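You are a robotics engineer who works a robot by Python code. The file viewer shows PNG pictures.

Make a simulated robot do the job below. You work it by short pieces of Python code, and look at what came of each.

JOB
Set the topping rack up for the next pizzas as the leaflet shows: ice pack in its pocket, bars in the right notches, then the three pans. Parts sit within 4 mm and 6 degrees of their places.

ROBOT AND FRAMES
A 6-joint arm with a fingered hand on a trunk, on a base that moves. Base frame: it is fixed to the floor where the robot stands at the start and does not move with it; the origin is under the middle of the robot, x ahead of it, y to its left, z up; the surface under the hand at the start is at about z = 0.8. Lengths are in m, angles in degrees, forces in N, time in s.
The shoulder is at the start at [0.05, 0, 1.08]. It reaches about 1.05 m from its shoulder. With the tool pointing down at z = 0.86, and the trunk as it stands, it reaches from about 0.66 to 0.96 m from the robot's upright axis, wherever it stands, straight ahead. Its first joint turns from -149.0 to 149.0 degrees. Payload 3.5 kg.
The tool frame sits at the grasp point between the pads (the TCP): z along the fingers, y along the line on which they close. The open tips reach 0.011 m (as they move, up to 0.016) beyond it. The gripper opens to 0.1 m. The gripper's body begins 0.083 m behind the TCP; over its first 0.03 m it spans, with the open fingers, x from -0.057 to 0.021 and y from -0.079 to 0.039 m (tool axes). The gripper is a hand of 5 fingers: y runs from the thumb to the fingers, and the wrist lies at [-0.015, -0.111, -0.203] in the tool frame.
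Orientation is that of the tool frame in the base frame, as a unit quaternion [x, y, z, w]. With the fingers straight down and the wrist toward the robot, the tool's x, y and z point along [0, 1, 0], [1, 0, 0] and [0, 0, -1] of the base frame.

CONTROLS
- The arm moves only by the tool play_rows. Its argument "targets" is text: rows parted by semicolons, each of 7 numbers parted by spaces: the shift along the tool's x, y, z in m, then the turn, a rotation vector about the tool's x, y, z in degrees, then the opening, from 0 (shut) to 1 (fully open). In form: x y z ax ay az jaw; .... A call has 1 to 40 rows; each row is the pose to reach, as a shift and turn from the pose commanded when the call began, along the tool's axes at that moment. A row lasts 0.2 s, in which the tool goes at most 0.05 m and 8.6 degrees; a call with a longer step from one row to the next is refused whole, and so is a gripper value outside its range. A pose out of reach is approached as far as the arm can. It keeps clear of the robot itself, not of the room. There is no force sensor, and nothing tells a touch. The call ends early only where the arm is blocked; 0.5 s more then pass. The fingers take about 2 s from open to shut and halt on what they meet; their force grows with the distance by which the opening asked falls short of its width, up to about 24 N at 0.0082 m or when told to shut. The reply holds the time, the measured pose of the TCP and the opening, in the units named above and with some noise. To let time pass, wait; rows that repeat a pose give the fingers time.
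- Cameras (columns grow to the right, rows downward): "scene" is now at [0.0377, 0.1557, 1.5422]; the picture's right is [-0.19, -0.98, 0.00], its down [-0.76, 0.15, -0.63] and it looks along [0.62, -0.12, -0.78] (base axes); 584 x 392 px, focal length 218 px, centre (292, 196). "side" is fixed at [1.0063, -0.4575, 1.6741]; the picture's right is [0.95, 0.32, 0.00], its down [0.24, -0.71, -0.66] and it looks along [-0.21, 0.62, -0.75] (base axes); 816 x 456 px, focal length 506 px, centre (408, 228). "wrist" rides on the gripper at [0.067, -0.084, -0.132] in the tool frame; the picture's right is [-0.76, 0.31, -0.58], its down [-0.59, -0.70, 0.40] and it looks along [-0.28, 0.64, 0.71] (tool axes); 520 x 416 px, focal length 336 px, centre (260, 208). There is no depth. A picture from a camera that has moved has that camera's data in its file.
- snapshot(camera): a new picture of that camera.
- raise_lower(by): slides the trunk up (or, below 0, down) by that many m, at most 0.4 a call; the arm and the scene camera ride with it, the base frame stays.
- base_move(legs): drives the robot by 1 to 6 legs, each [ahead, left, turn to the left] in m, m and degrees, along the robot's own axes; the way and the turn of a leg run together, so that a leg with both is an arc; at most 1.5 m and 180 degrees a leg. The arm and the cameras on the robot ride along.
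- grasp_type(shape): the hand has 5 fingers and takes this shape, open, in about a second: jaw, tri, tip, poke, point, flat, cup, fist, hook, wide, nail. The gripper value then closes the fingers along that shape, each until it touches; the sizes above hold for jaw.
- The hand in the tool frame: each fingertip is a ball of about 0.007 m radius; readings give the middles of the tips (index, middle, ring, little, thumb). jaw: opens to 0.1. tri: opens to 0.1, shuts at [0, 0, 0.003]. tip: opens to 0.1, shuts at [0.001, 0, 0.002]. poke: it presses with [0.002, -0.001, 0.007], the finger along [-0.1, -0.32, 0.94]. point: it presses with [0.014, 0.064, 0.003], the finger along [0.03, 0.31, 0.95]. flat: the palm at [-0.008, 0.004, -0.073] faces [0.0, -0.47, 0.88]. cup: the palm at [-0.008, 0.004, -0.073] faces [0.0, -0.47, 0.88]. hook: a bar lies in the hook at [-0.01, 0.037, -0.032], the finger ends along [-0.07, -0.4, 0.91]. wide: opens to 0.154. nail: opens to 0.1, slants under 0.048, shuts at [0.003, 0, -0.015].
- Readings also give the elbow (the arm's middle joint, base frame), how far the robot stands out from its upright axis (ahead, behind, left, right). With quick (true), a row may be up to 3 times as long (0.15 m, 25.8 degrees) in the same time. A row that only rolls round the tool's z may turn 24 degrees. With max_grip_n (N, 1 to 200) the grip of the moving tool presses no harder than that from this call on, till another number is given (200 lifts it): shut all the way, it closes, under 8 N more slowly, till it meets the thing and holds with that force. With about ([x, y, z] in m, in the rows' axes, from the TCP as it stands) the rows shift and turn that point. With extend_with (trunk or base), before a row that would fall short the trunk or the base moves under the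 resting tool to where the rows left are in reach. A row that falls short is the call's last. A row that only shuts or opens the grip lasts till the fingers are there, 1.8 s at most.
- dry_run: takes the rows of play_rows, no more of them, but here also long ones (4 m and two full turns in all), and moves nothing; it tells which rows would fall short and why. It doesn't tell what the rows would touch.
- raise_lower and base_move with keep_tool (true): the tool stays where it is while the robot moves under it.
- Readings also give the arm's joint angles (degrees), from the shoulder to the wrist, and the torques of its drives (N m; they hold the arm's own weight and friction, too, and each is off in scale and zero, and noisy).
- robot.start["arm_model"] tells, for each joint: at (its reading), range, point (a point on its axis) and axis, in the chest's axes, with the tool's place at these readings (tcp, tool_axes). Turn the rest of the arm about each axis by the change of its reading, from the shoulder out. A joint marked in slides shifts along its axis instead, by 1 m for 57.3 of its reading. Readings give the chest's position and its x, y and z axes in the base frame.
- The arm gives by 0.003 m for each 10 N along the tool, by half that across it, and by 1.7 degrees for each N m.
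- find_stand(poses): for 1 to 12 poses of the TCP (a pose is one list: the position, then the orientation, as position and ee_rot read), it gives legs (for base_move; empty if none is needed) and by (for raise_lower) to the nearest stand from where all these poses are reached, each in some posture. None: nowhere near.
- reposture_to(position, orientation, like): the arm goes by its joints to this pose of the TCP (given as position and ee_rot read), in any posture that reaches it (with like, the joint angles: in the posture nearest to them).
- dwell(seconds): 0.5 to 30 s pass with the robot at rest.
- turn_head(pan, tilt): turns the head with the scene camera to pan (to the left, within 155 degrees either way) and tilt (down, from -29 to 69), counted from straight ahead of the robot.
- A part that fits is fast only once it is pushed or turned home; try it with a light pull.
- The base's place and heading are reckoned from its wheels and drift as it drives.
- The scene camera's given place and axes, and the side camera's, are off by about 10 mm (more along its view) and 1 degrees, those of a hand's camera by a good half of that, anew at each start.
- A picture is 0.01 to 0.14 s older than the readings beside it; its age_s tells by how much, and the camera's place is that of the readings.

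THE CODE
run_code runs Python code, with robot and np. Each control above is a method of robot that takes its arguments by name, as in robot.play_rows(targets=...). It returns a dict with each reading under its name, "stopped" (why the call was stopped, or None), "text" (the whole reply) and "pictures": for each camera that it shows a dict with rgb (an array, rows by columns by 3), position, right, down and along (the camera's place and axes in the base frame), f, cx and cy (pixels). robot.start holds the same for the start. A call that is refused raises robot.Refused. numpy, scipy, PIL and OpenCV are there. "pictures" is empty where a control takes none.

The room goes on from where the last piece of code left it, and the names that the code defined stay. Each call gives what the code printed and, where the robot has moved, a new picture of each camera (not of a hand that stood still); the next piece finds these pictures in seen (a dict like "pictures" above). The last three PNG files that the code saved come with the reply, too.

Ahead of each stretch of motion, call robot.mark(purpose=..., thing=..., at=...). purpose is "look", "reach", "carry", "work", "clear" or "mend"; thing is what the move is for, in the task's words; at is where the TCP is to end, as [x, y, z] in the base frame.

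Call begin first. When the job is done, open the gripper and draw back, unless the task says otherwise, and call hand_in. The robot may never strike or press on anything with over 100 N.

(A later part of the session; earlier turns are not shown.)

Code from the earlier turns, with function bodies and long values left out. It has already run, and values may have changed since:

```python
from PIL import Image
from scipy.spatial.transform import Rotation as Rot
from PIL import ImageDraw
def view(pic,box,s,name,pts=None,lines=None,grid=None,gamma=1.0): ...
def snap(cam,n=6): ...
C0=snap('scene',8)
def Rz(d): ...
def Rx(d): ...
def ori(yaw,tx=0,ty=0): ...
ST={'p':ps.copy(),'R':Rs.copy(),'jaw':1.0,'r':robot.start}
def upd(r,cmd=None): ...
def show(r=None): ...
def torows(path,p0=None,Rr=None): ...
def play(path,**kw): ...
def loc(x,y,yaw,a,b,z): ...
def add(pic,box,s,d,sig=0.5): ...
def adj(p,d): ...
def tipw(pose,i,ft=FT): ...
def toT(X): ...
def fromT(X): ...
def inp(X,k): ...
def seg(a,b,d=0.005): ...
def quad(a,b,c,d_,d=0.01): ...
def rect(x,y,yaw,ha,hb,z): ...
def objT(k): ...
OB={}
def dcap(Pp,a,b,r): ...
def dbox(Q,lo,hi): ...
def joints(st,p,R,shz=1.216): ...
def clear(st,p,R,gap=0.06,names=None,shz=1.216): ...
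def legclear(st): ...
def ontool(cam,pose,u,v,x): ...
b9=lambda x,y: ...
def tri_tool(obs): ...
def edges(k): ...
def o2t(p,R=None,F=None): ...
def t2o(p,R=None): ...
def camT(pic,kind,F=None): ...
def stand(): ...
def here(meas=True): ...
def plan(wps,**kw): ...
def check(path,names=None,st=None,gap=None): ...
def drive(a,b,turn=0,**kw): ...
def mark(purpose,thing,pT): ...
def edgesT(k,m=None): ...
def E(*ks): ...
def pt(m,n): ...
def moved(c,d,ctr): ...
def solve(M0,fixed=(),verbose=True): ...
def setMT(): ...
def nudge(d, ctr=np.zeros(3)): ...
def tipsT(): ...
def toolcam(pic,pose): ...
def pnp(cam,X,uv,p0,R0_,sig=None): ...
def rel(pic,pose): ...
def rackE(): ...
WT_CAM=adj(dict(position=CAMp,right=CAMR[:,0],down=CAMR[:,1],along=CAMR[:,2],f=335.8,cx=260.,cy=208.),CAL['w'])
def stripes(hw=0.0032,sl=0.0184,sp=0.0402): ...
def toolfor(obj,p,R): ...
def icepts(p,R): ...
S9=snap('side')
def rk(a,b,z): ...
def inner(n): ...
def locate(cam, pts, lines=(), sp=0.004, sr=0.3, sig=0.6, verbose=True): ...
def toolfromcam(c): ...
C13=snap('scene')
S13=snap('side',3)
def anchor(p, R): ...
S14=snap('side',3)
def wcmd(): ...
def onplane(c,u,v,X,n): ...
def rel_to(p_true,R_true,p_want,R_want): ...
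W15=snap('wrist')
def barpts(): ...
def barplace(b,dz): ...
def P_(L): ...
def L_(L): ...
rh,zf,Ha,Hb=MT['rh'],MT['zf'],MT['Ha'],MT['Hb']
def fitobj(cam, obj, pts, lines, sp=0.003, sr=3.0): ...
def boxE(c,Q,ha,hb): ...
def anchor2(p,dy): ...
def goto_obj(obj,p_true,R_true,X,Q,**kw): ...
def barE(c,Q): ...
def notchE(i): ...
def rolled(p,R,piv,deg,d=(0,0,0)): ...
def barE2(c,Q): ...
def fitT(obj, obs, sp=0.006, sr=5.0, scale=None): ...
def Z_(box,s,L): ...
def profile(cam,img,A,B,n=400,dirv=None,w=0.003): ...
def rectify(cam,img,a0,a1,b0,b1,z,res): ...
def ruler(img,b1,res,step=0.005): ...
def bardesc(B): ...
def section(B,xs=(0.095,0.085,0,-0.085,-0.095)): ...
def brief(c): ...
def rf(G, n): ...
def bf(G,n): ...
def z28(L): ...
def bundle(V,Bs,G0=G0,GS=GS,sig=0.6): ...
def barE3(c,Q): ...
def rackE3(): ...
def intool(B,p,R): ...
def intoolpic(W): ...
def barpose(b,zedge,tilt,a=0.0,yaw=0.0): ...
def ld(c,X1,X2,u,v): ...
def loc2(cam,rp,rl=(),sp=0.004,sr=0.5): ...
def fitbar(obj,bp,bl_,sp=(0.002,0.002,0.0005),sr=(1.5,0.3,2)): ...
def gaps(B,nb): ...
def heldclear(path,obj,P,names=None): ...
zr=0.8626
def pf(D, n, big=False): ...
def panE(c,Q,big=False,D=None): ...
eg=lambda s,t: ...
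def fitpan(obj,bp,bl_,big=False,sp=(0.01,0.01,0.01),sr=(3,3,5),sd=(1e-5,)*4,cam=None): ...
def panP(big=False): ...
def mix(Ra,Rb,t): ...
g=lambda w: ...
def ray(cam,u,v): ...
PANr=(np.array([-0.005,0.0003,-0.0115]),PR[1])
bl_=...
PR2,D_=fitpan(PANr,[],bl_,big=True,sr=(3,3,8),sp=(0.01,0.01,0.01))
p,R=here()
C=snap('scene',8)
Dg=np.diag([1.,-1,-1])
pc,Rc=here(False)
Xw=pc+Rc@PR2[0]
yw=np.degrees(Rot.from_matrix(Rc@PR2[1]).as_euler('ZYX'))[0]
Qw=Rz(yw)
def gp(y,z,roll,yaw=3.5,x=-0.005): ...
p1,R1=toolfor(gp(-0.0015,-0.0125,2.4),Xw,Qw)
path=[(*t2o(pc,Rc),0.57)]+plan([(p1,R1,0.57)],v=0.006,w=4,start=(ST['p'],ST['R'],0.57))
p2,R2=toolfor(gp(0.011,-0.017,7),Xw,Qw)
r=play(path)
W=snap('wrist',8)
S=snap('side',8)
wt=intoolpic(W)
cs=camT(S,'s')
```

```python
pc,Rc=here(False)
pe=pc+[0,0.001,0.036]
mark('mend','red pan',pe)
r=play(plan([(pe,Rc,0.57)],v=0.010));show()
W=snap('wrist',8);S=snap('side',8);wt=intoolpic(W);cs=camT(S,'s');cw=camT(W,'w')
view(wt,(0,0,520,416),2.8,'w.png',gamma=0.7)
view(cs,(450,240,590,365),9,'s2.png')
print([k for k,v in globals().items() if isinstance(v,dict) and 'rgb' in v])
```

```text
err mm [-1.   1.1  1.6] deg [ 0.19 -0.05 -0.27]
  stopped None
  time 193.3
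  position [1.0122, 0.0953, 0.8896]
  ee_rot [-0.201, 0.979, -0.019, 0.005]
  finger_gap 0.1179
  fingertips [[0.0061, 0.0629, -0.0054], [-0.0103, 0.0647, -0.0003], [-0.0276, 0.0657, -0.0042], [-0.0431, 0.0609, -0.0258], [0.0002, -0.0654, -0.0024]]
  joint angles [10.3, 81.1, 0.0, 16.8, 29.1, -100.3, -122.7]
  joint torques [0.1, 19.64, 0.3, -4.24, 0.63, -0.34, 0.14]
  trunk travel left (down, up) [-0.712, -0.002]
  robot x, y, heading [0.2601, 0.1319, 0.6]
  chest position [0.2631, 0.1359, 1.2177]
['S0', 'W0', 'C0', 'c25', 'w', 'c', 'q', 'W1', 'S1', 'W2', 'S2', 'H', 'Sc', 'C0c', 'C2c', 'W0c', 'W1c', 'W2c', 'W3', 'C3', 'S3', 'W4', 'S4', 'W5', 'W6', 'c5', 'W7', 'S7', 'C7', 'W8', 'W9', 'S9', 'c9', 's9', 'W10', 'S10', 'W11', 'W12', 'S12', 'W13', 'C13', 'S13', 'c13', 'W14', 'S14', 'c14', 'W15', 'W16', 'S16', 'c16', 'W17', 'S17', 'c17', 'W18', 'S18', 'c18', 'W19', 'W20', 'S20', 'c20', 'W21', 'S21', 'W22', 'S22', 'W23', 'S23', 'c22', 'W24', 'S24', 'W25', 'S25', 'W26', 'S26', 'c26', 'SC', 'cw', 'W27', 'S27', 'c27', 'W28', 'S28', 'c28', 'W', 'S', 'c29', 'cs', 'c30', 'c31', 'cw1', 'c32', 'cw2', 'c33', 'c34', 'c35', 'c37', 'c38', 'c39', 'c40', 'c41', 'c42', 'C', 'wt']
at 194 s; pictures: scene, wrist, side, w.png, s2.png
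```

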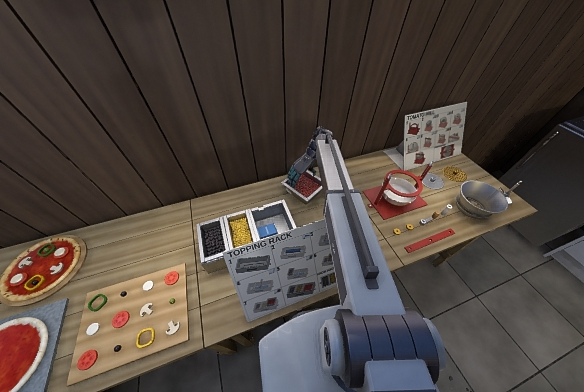

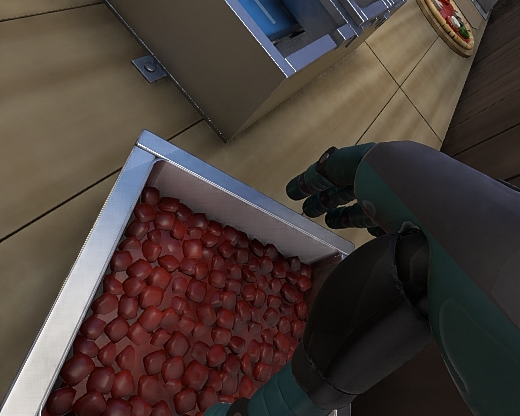

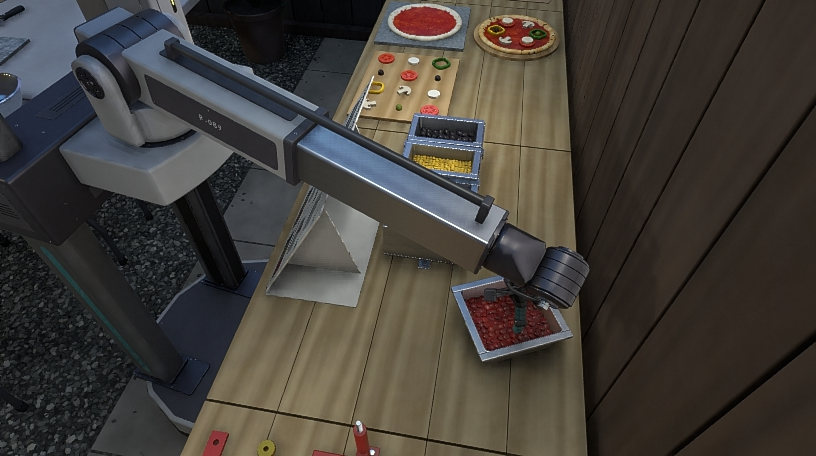

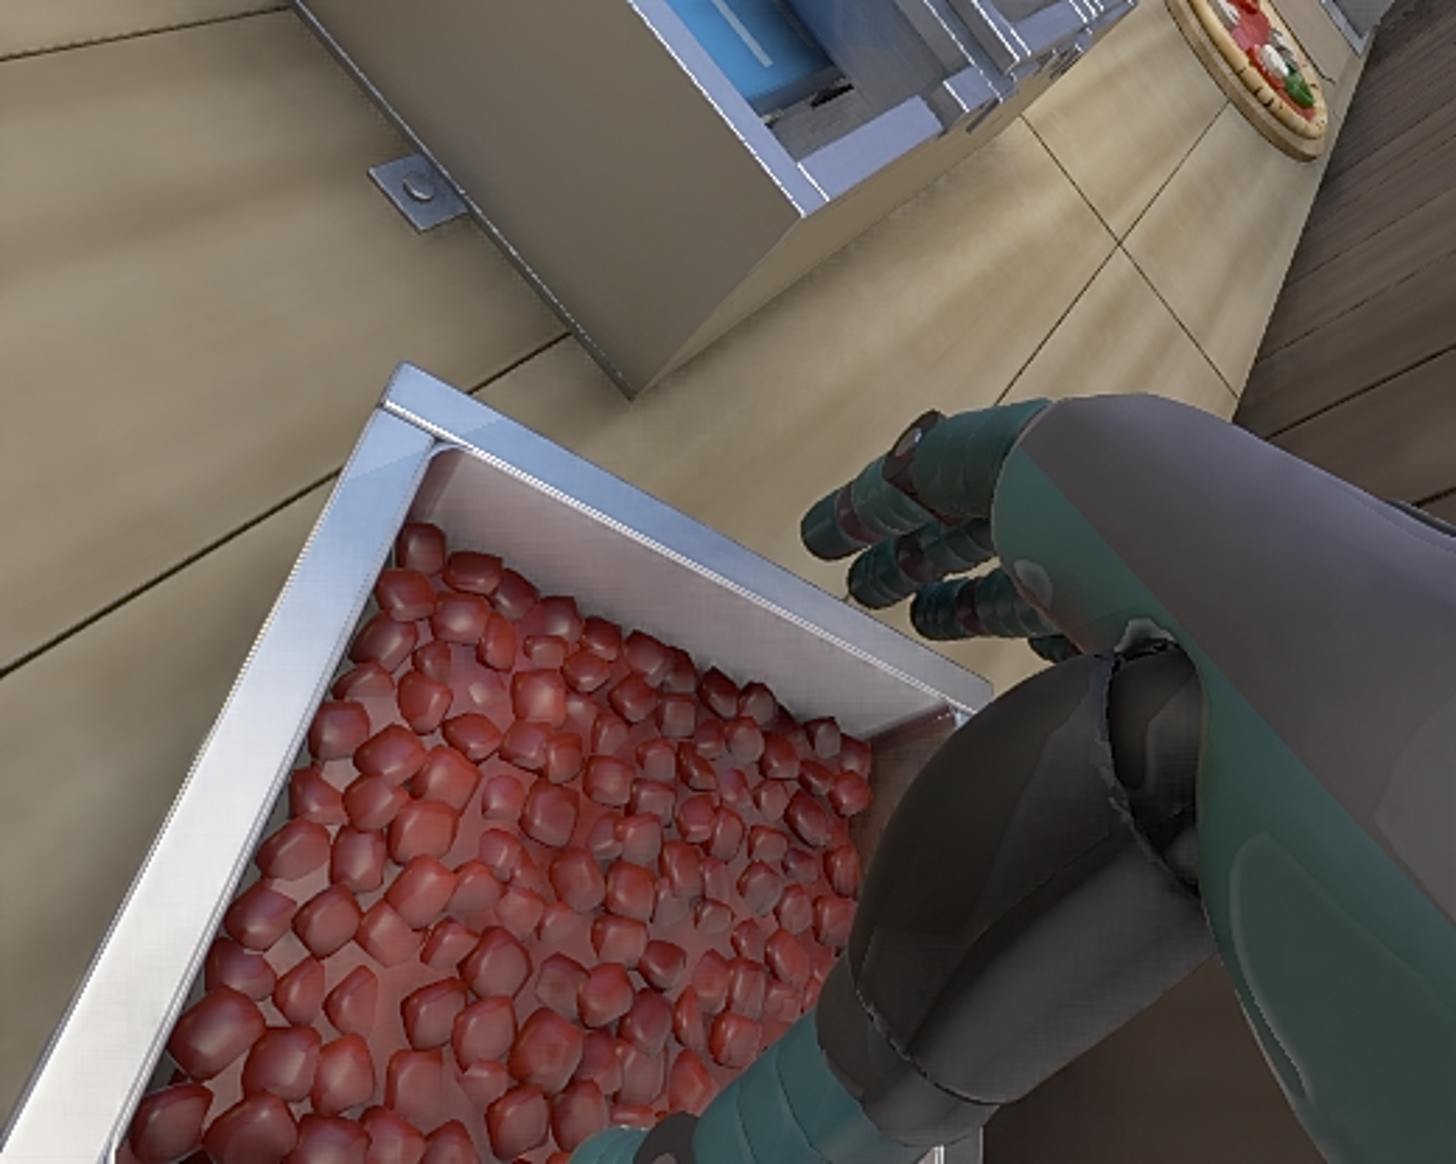

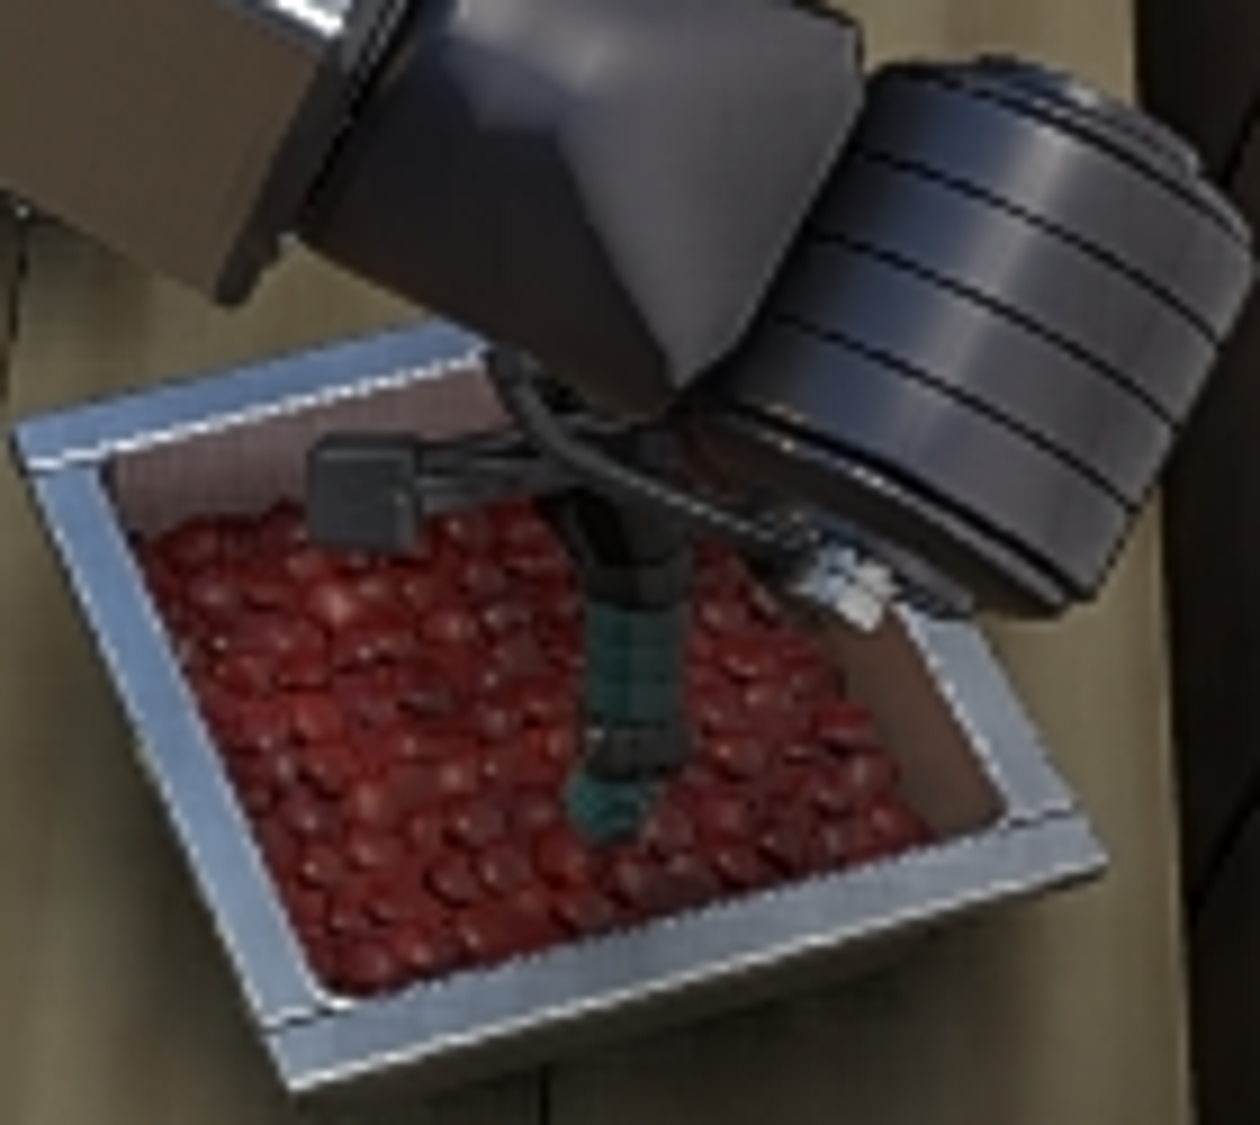

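```python
bl_=z28([(*eg('n','t'),400,365),(*eg('n','t'),200,750),(*eg('n','t'),2,1135),(*eg('L','t'),410,362),(*eg('L','t'),700,522),(*eg('L','t'),988,680),(*eg('f','t'),992,688),(*eg('f','t'),983,1140)])
rp=z28([('CoFR',802,217),('CiFR',797,161)])+[];rl=z28([('CoFR','CoNR',632,2),('CiFR','CiNR',668,2),('CoFR','CoFL',940,133)])
c,pt_,Rt_=loc2(cw,rp,rl,sr=0.3)
RED,_=fitpan((np.array([0.18,-0.33,zr]),Rz(205)),[],bl_,big=True,sp=(0.02,0.02,0.0005),sr=(0.2,0.2,8),cam=c)
print(RED[0],np.degrees(Rot.from_matrix(RED[1]).as_euler('ZYX')))
view(cs,(440,260,590,375),9,'s2.png',lines=panE(*RED,True))
names=['W8','W9','W10','W11','W12','W13','W14','W15','W16','W17','W18','W19','W20','W21','W22','W23','W24','W25','W26','W27','W28','c29','c30','c31']
im=Image.new('RGB',(260*6,208*4))
for i,n in enumerate(names):
    t=Image.fromarray((255*(np.clip(globals()[n]['rgb'],0,255)/255)**0.7).astype(np.uint8)).resize((260,208));ImageDraw.Draw(t).text((3,3),n,fill=(255,255,0));im.paste(t,(260*(i%6),208*(i//6)))
im.save('all.png')
```

```text
shift mm [ 2.3 -0.2 -3.2] turn [-0.05 -0.12  0.28] rms 0.46 sd [1.5 3.3 2.3]
[ 0.8 -0.  -0.4  0.4  0.1 -0.   0.7]
tool [ 0.1741 -0.3186  0.887 ] cmd [ 0.1728 -0.3203  0.888 ] [ 0.19 -0.23  0.18]
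moved [-1.2  1.9 -0.4] [-0.1  -0.03  1.33] sd [0.2 0.4 0.4] [0.18 0.16 0.12] {'pa': np.float64(88.1), 'ps': 53.2, 'pl': np.float64(80.5), 'rw': np.float64(13.5), 'rt': np.float64(6.7)} [ 0.4 -0.1 -0.   0.1  0.1 -0.2 -0.5  0.1]
[ 0.1788 -0.3281  0.8622] [-153.6737   -0.0202    0.1027]
at 194 s; pictures: s2.png, all.png
```

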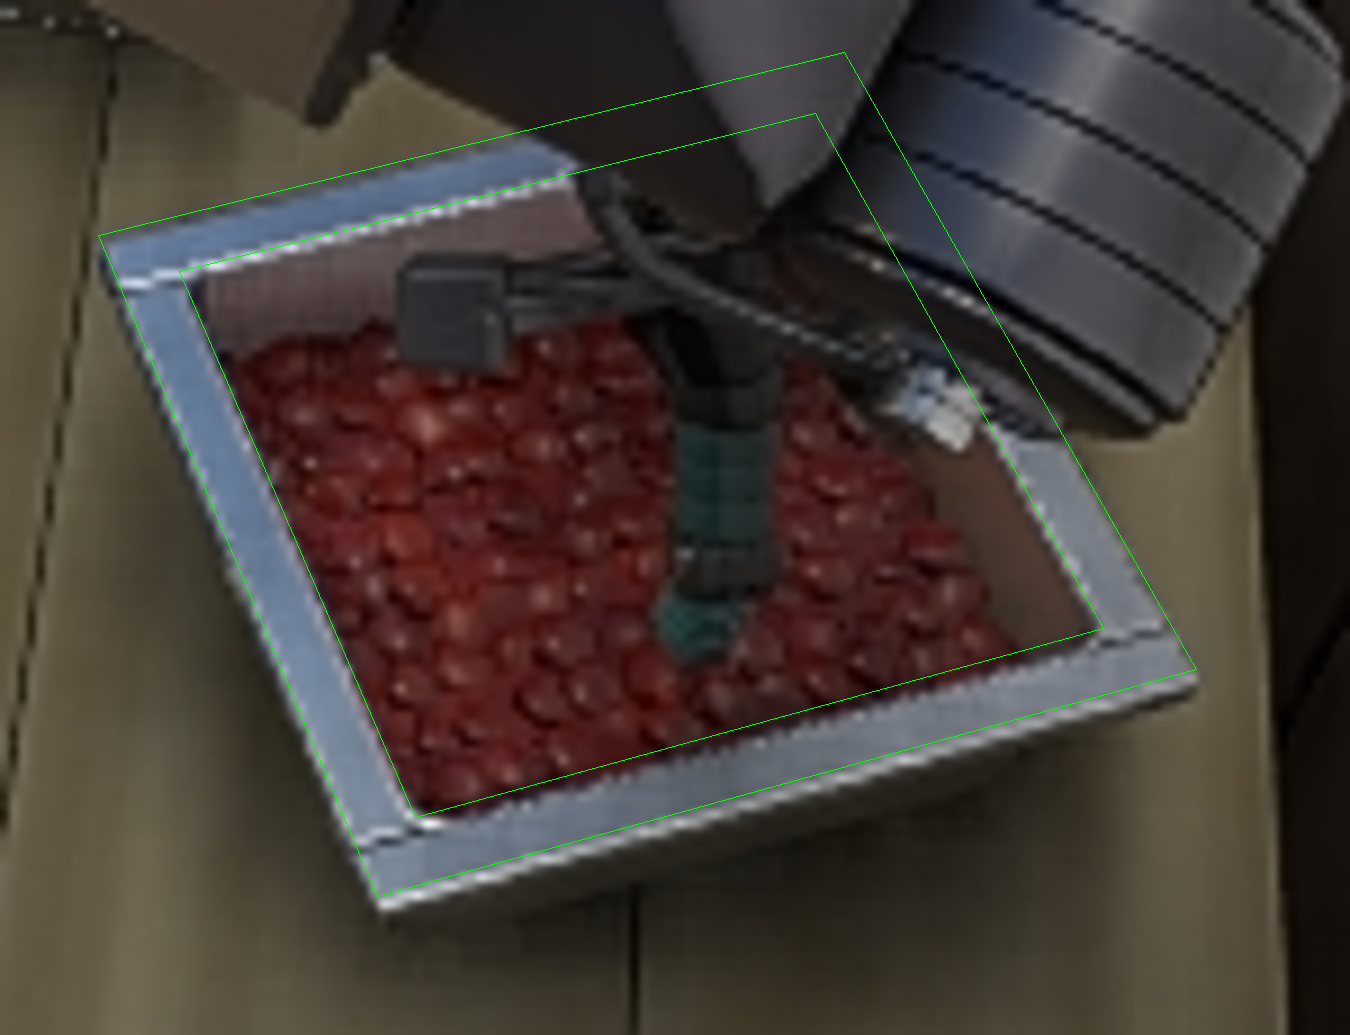

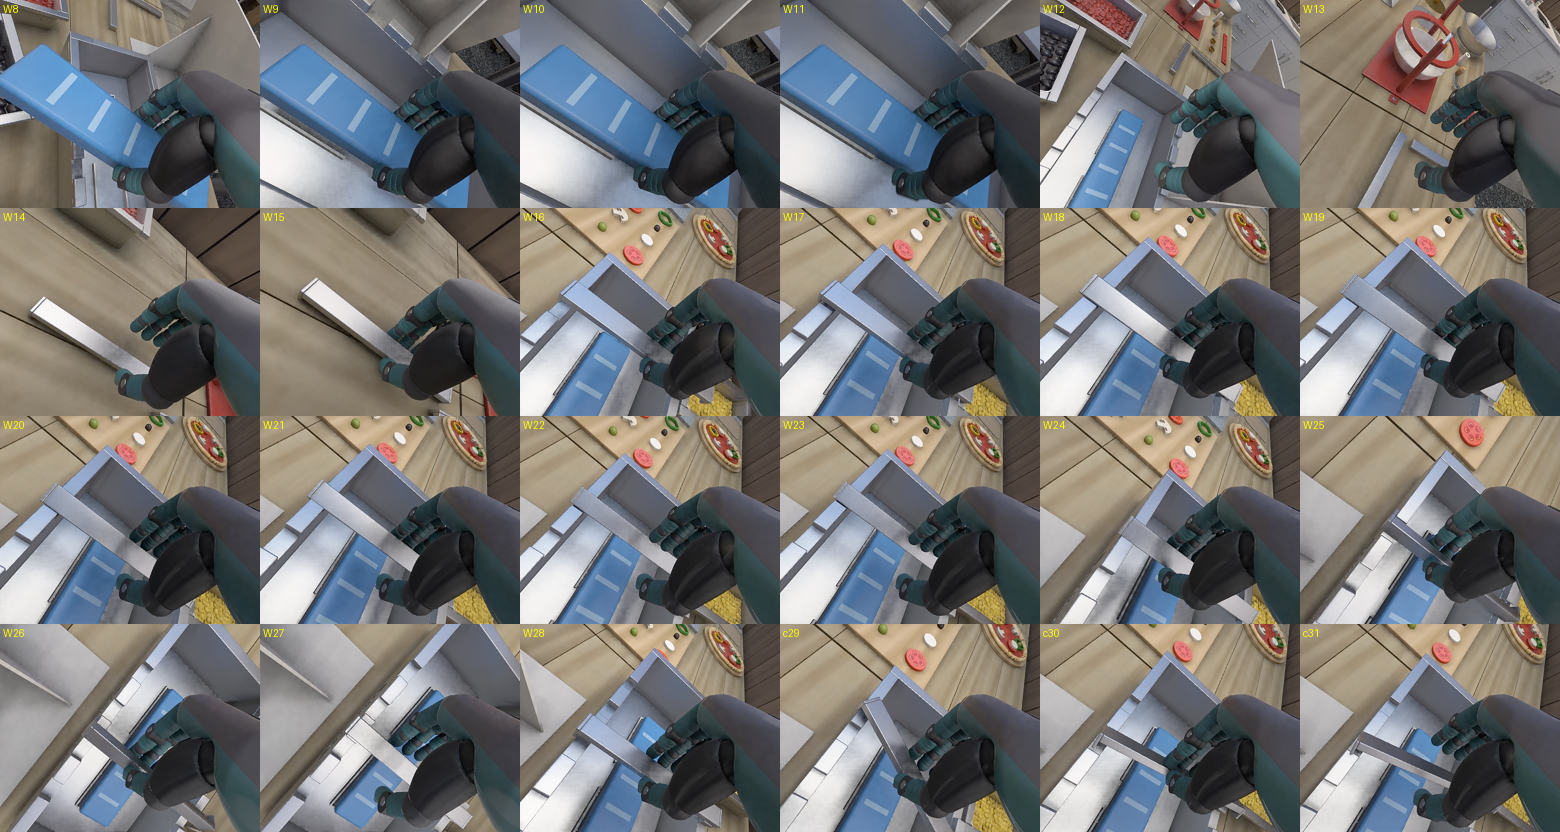

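```python
view(intoolpic(W15),(220,140,460,400),5.5,'a.png',gamma=0.55,grid=20,pts=[np.array([0.006,0.017,0.002]),np.array([0,-0.015,0.003])])
im=Image.new('RGB',(1500,1000))
for i,n in enumerate(['S4','S7','S9','S12','S13','S14']):
    t=Image.fromarray((255*(np.clip(globals()[n]['rgb'],0,255)/255)**0.7).astype(np.uint8)).crop((330,120,630,420)).resize((500,500),Image.BICUBIC);ImageDraw.Draw(t).text((3,3),n,fill=(255,255,0));im.paste(t,(500*(i%3),500*(i//3)))
im.save('all.png')
```

```text
at 194 s; pictures: a.png, all.png
```

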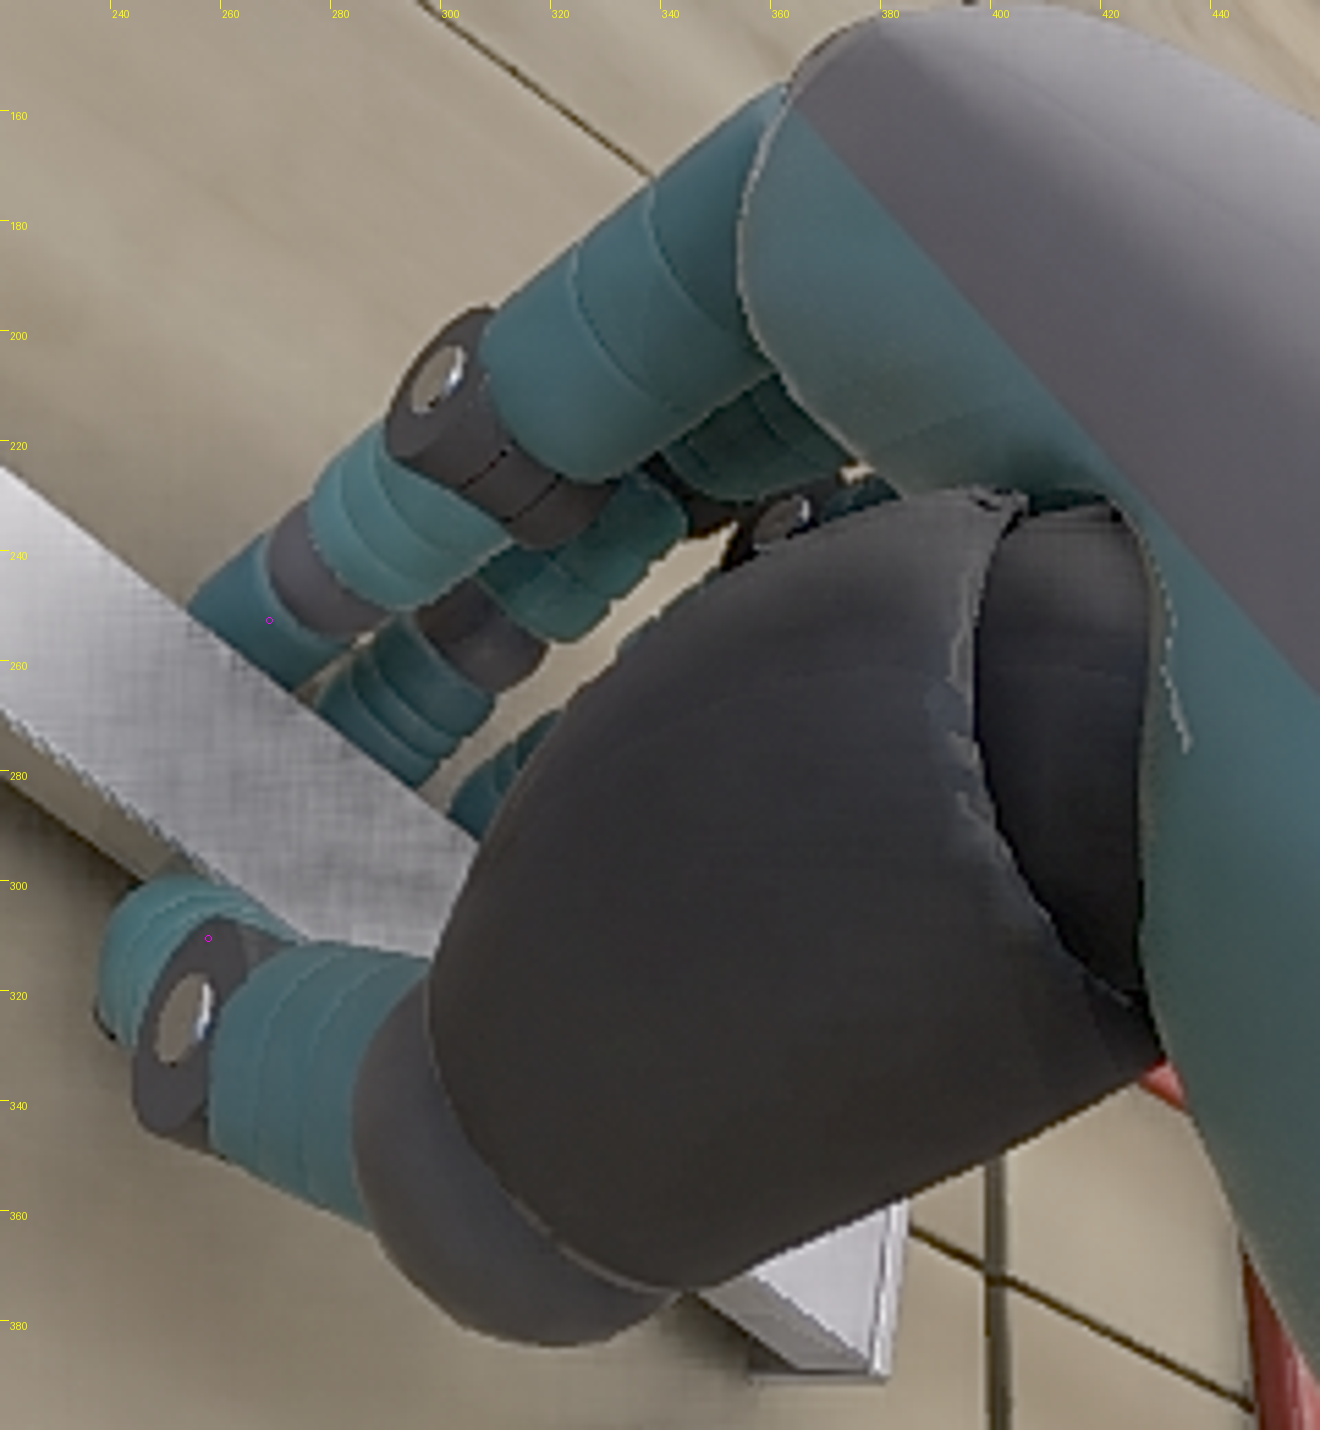

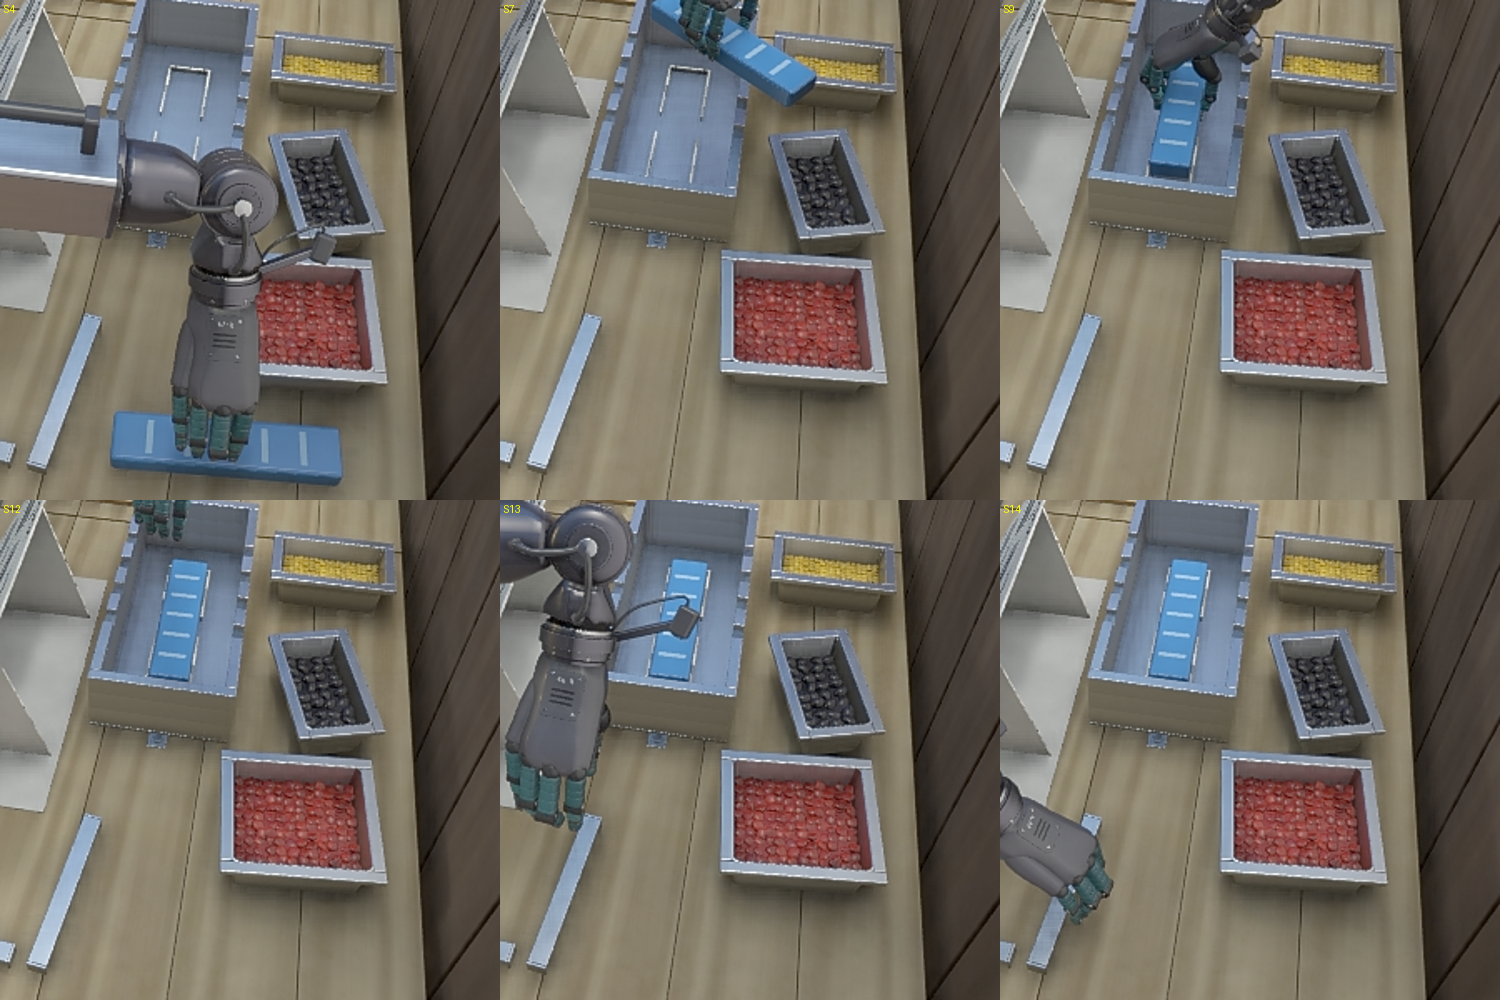

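```python
def onx(u,v,x):
    o,d=ray(WT_CAM,u,v);t=(x-o[0])/d[0];return np.round((o+t*d)*1000,1)
f=lambda a,b:(220+a/5.5,140+b/5.5)
for nm,uv,xs in (('PIP',f(437,380),(0.012,0.014,0.016)),('DIP',f(328,565),(0.004,0.006,0.008)),('thIP',f(185,1020),(0.007,0.009,0.011,0.013)),('thMCP',f(530,1150),(-0.002,0.002,0.006))):
    print(nm,[onx(*uv,x) for x in xs])
g=lambda a,b:(a/2.8,b/2.8)
print('wide .6',onx(*g(872,505),0.014),onx(*g(650,1112),0.009),' wide .755',onx(*g(912,440),0.014),onx(*g(672,1160),0.009))
print(W15['reading'].keys())
view(S9,(405,130,480,200),16,'a.png',gamma=0.6)
view(S14,(320,280,410,390),11,'b.png',gamma=0.6)
```

```text
PIP [array([ 12. ,  30.9, -25.4]), array([ 14. ,  27.2, -29. ]), array([ 16. ,  23.5, -32.6])]
DIP [array([ 4., 24., -2.]), array([ 6. , 20.9, -5.8]), array([ 8. , 17.9, -9.7])]
thIP [array([  7. , -28.9, -11.1]), array([  9. , -30.6, -14.8]), array([ 11. , -32.2, -18.6]), array([ 13. , -33.9, -22.3])]
thMCP [array([ -2. , -38.4, -44.4]), array([  2. , -40.8, -49.3]), array([  6. , -43.2, -54.2])]
wide .6 [ 14.   47.6 -31.3] [  9.  -59.1 -17.5]  wide .755 [ 14.   62.2 -38.1] [  9.  -64.5 -26.6]
dict_keys(['stopped', 'text', 'taken'])
at 194 s; pictures: a.png, b.png
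```

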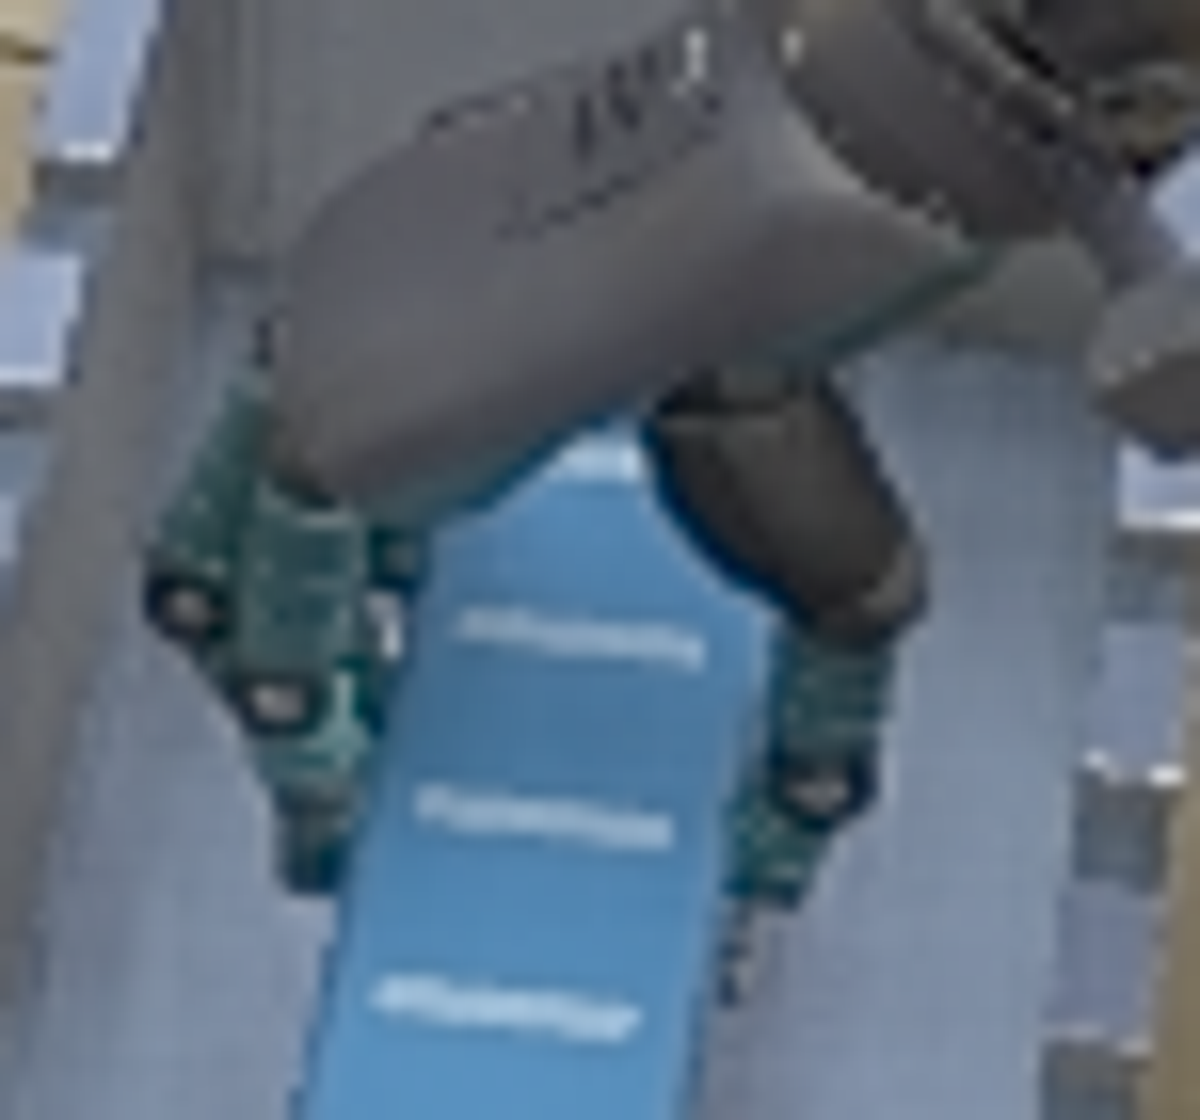

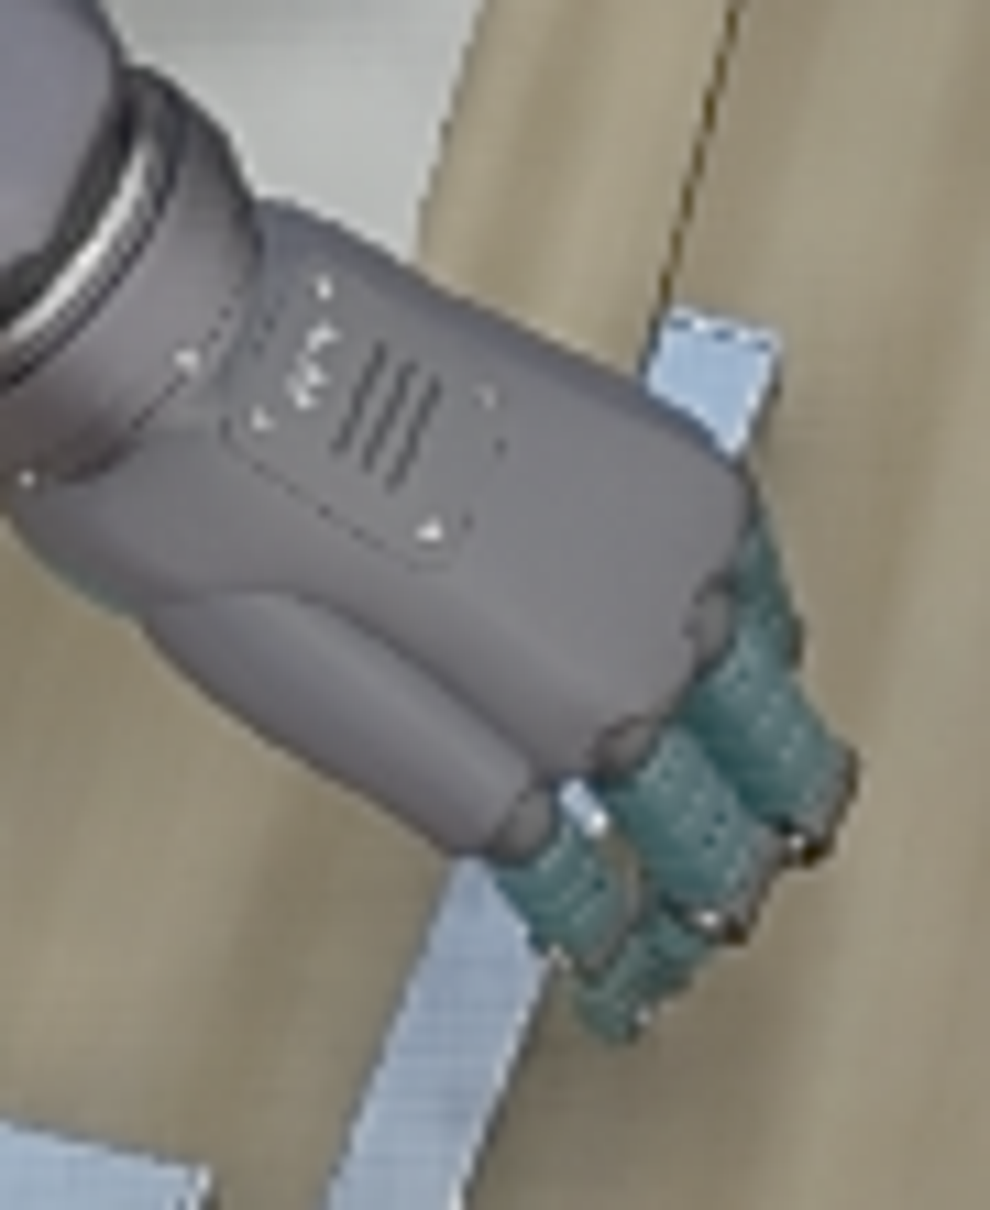

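```python
view(C0,(0,150,584,392),2.4,'a.png',gamma=0.6)
view(C13,(0,150,584,392),2.4,'b.png',gamma=0.6)
view(S13,(0,100,420,456),3,'c.png',gamma=0.6)
RED=(RED[0]+[0,-0.002,0.0004],Rz(206.3))
OB['red']=RED[0]+panP(True)@RED[1].T
def wallgrip(X,yaw,rho=42,u=0.0015,w=-0.0125,tilt=0):
    # X: rim-top centre, yaw: pan yaw; grip on its right wall, fingers outside; tilt raises the gripped side
    Q=Rz(yaw)@Rx(-tilt);return X+Q@[0,-(0.067+u),w],Q@ori(-90,rho)
pg,Rg=wallgrip(RED[0],26.3);print(pg,Rg@[0,1,0],Rg@[0,0,1])
ps_,Rs_=wallgrip(rk(0,-0.108,rh+0.018),0,tilt=7)
for b in(-0.163,-0.3,-0.35,-0.38,-0.41,-0.44):
    st=(-0.565,b,-8.6)
    print(b,clear(st,pg,Rg,0.05,['leaf','mill','wall']),clear(st,ps_,Rs_,0.01,['leaf','mill','wall']))
```

```text
[ 0.2091 -0.3915  0.8501] [ 0.3293 -0.6662 -0.6691] [-0.2965  0.5999 -0.7431]
-0.163 {'L': np.float64(0.797), 'j5': 4, 'j6': 84, 'j7': 43, 'leaf': (37, 'boom'), 'wall': (19, 'cam')} {'L': np.float64(0.507), 'j5': -2, 'j6': 81, 'j7': 87, 'leaf': (43, 'boom')}
-0.3 {'L': np.float64(0.76), 'j5': 4, 'j6': 82, 'j7': 52, 'leaf': (33, 'boom'), 'wall': (19, 'cam')} {'L': np.float64(0.516), 'j5': -2, 'j6': 82, 'j7': 102, 'leaf': (44, 'boom')}
-0.35 {'L': np.float64(0.753), 'j5': 4, 'j6': 82, 'j7': 56, 'leaf': (35, 'boom'), 'wall': (19, 'cam')} {'L': np.float64(0.529), 'j5': -2, 'j6': 82, 'j7': 107, 'leaf': (45, 'boom')}
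-0.38 {'L': np.float64(0.75), 'j5': 4, 'j6': 82, 'j7': 58, 'leaf': (44, 'boom'), 'wall': (19, 'cam')} {'L': np.float64(0.538), 'j5': -2, 'j6': 82, 'j7': 111, 'leaf': (47, 'boom')}
-0.41 {'L': np.float64(0.748), 'j5': 5, 'j6': 82, 'j7': 61, 'leaf': (56, 'boom'), 'wall': (19, 'cam')} {'L': np.float64(0.549), 'j5': -2, 'j6': 82, 'j7': 114, 'leaf': (48, 'boom')}
-0.44 {'L': np.float64(0.748), 'j5': 5, 'j6': 81, 'j7': 63, 'wall': (19, 'cam')} {'L': np.float64(0.562), 'j5': -2, 'j6': 83, 'j7': 116, 'leaf': (51, 'boom')}
at 194 s; pictures: a.png, b.png, c.png
```

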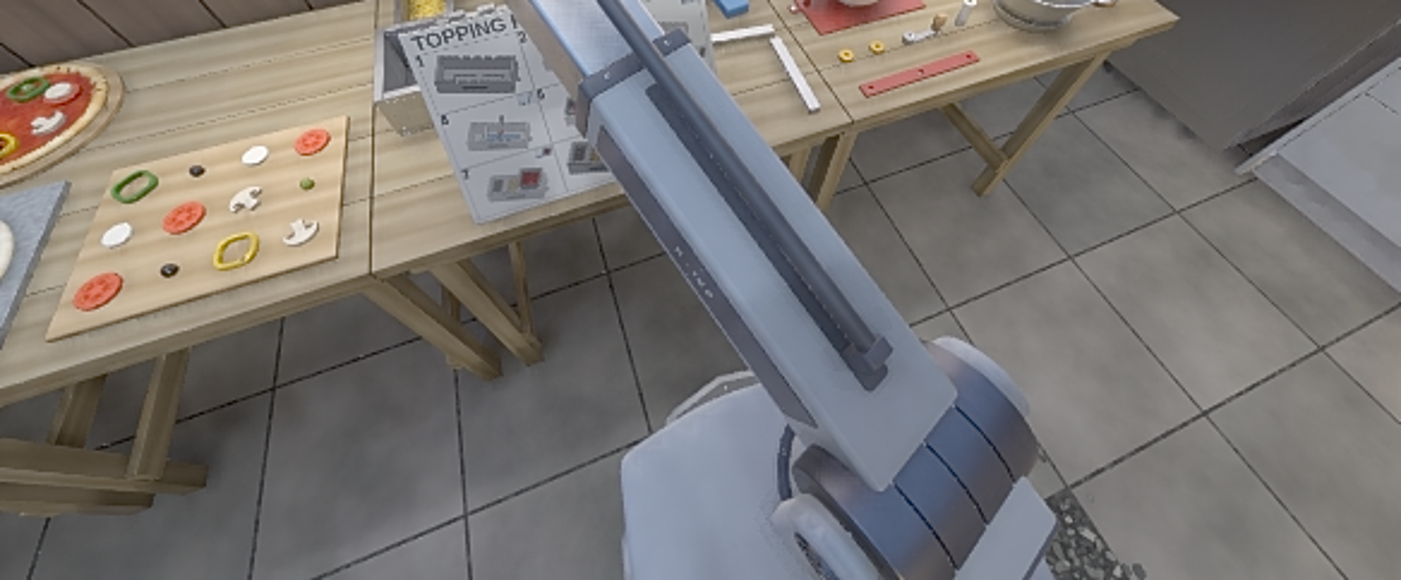

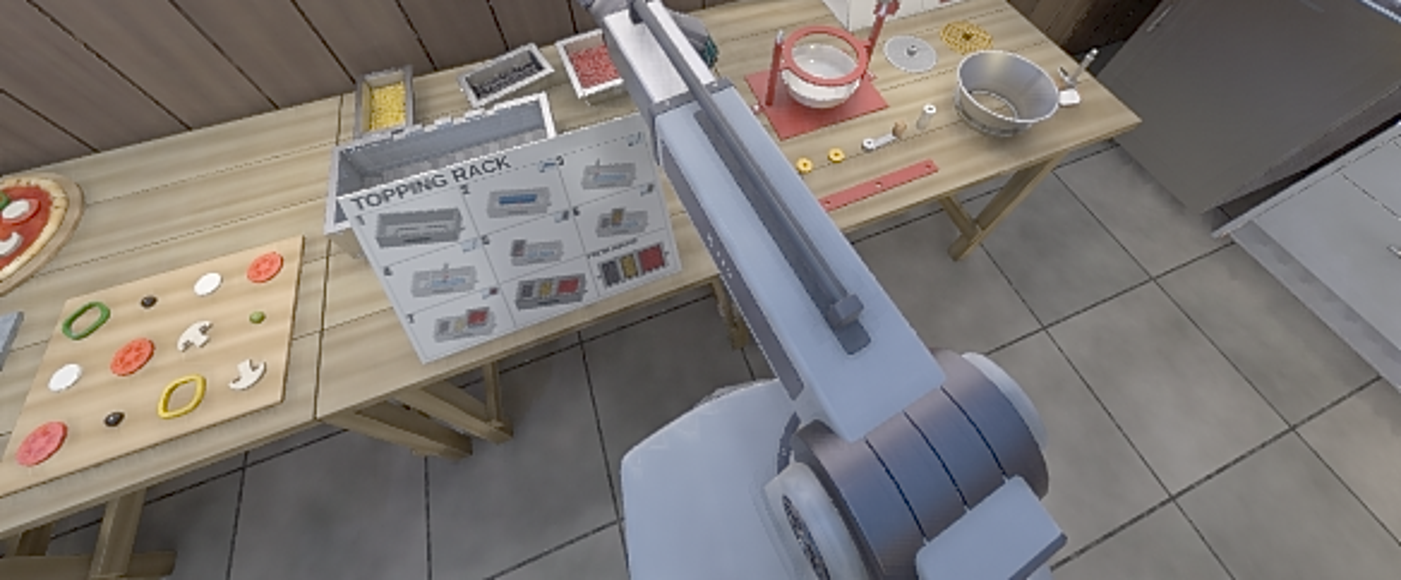

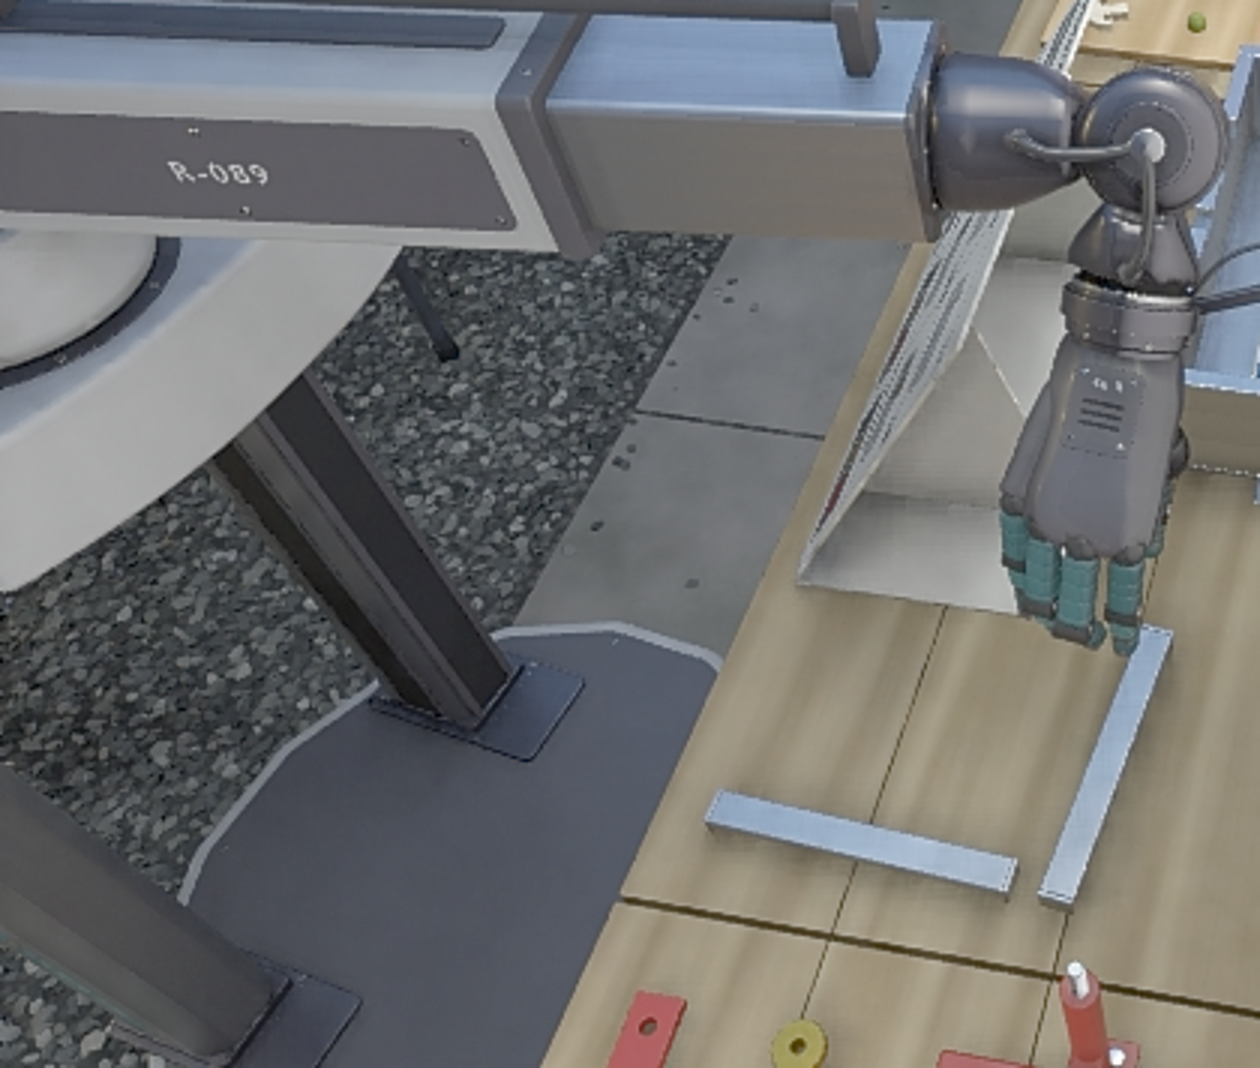

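```python
pc,Rc=here(False)
out=Rz(26.3)@np.array([0,-1.,0])
phov=pg+out*0.002+[0,0,0.062]
wps=[([0.172,-0.325,0.925],ori(80,8),0.9),([0.178,-0.345,0.945],ori(20,24),0.8),([0.195,-0.372,0.942],ori(-35,38),0.7),(phov+[0,0,0.008],Rg,0.6),(phov,Rg,0.6)]
path=plan(wps,v=0.035,w=8.0,rnd=0.03,start=(ST['p'],ST['R'],1.0))
check(path,names=['leaf','wall','rack','mill','red','corn'])
d=robot.dry_run(targets=torows(path+[(*t2o(pg+out*0.002,Rg),0.6),(*t2o(pg+[0,0,0.11],Rg),0),(*t2o(ps_+[0,0,0.06],Rs_),0),(*t2o(ps_,Rs_),0)]));print(d['text'][:400])
if 'every row is in reach' in d['text']:
    mark('reach','red pan',pg)
    r=robot.grasp_type(shape='tri');upd(r,(ST['p'],ST['R']));ST['jaw']=1.0;show()
```

```text
rows 24 L 0.708 0.79 j6 76 98 j7 -119 43 {'leaf': (47, 'boom', 0), 'red': (18, 'fing', 23), 'wall': (18, 'cam', 22)}
would fall short: row 27 (row 27: the arm would meet the robot's body; short by 0.206 m and 230.0 degrees; another posture of the arm reaches the last pose; with extend_with the robot looks for a place from which the rows are in reach)
fingertips at the last pose, as now bent (base frame): [[0.833, 0.156, 0.877], [0.816, 0.153, 0.873], [0.8, 0.148, 0.875], [0.786, 0.137, 0.895], [0.81, 0.26, 0.949
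at 196 s; pictures: scene, wrist, side
```

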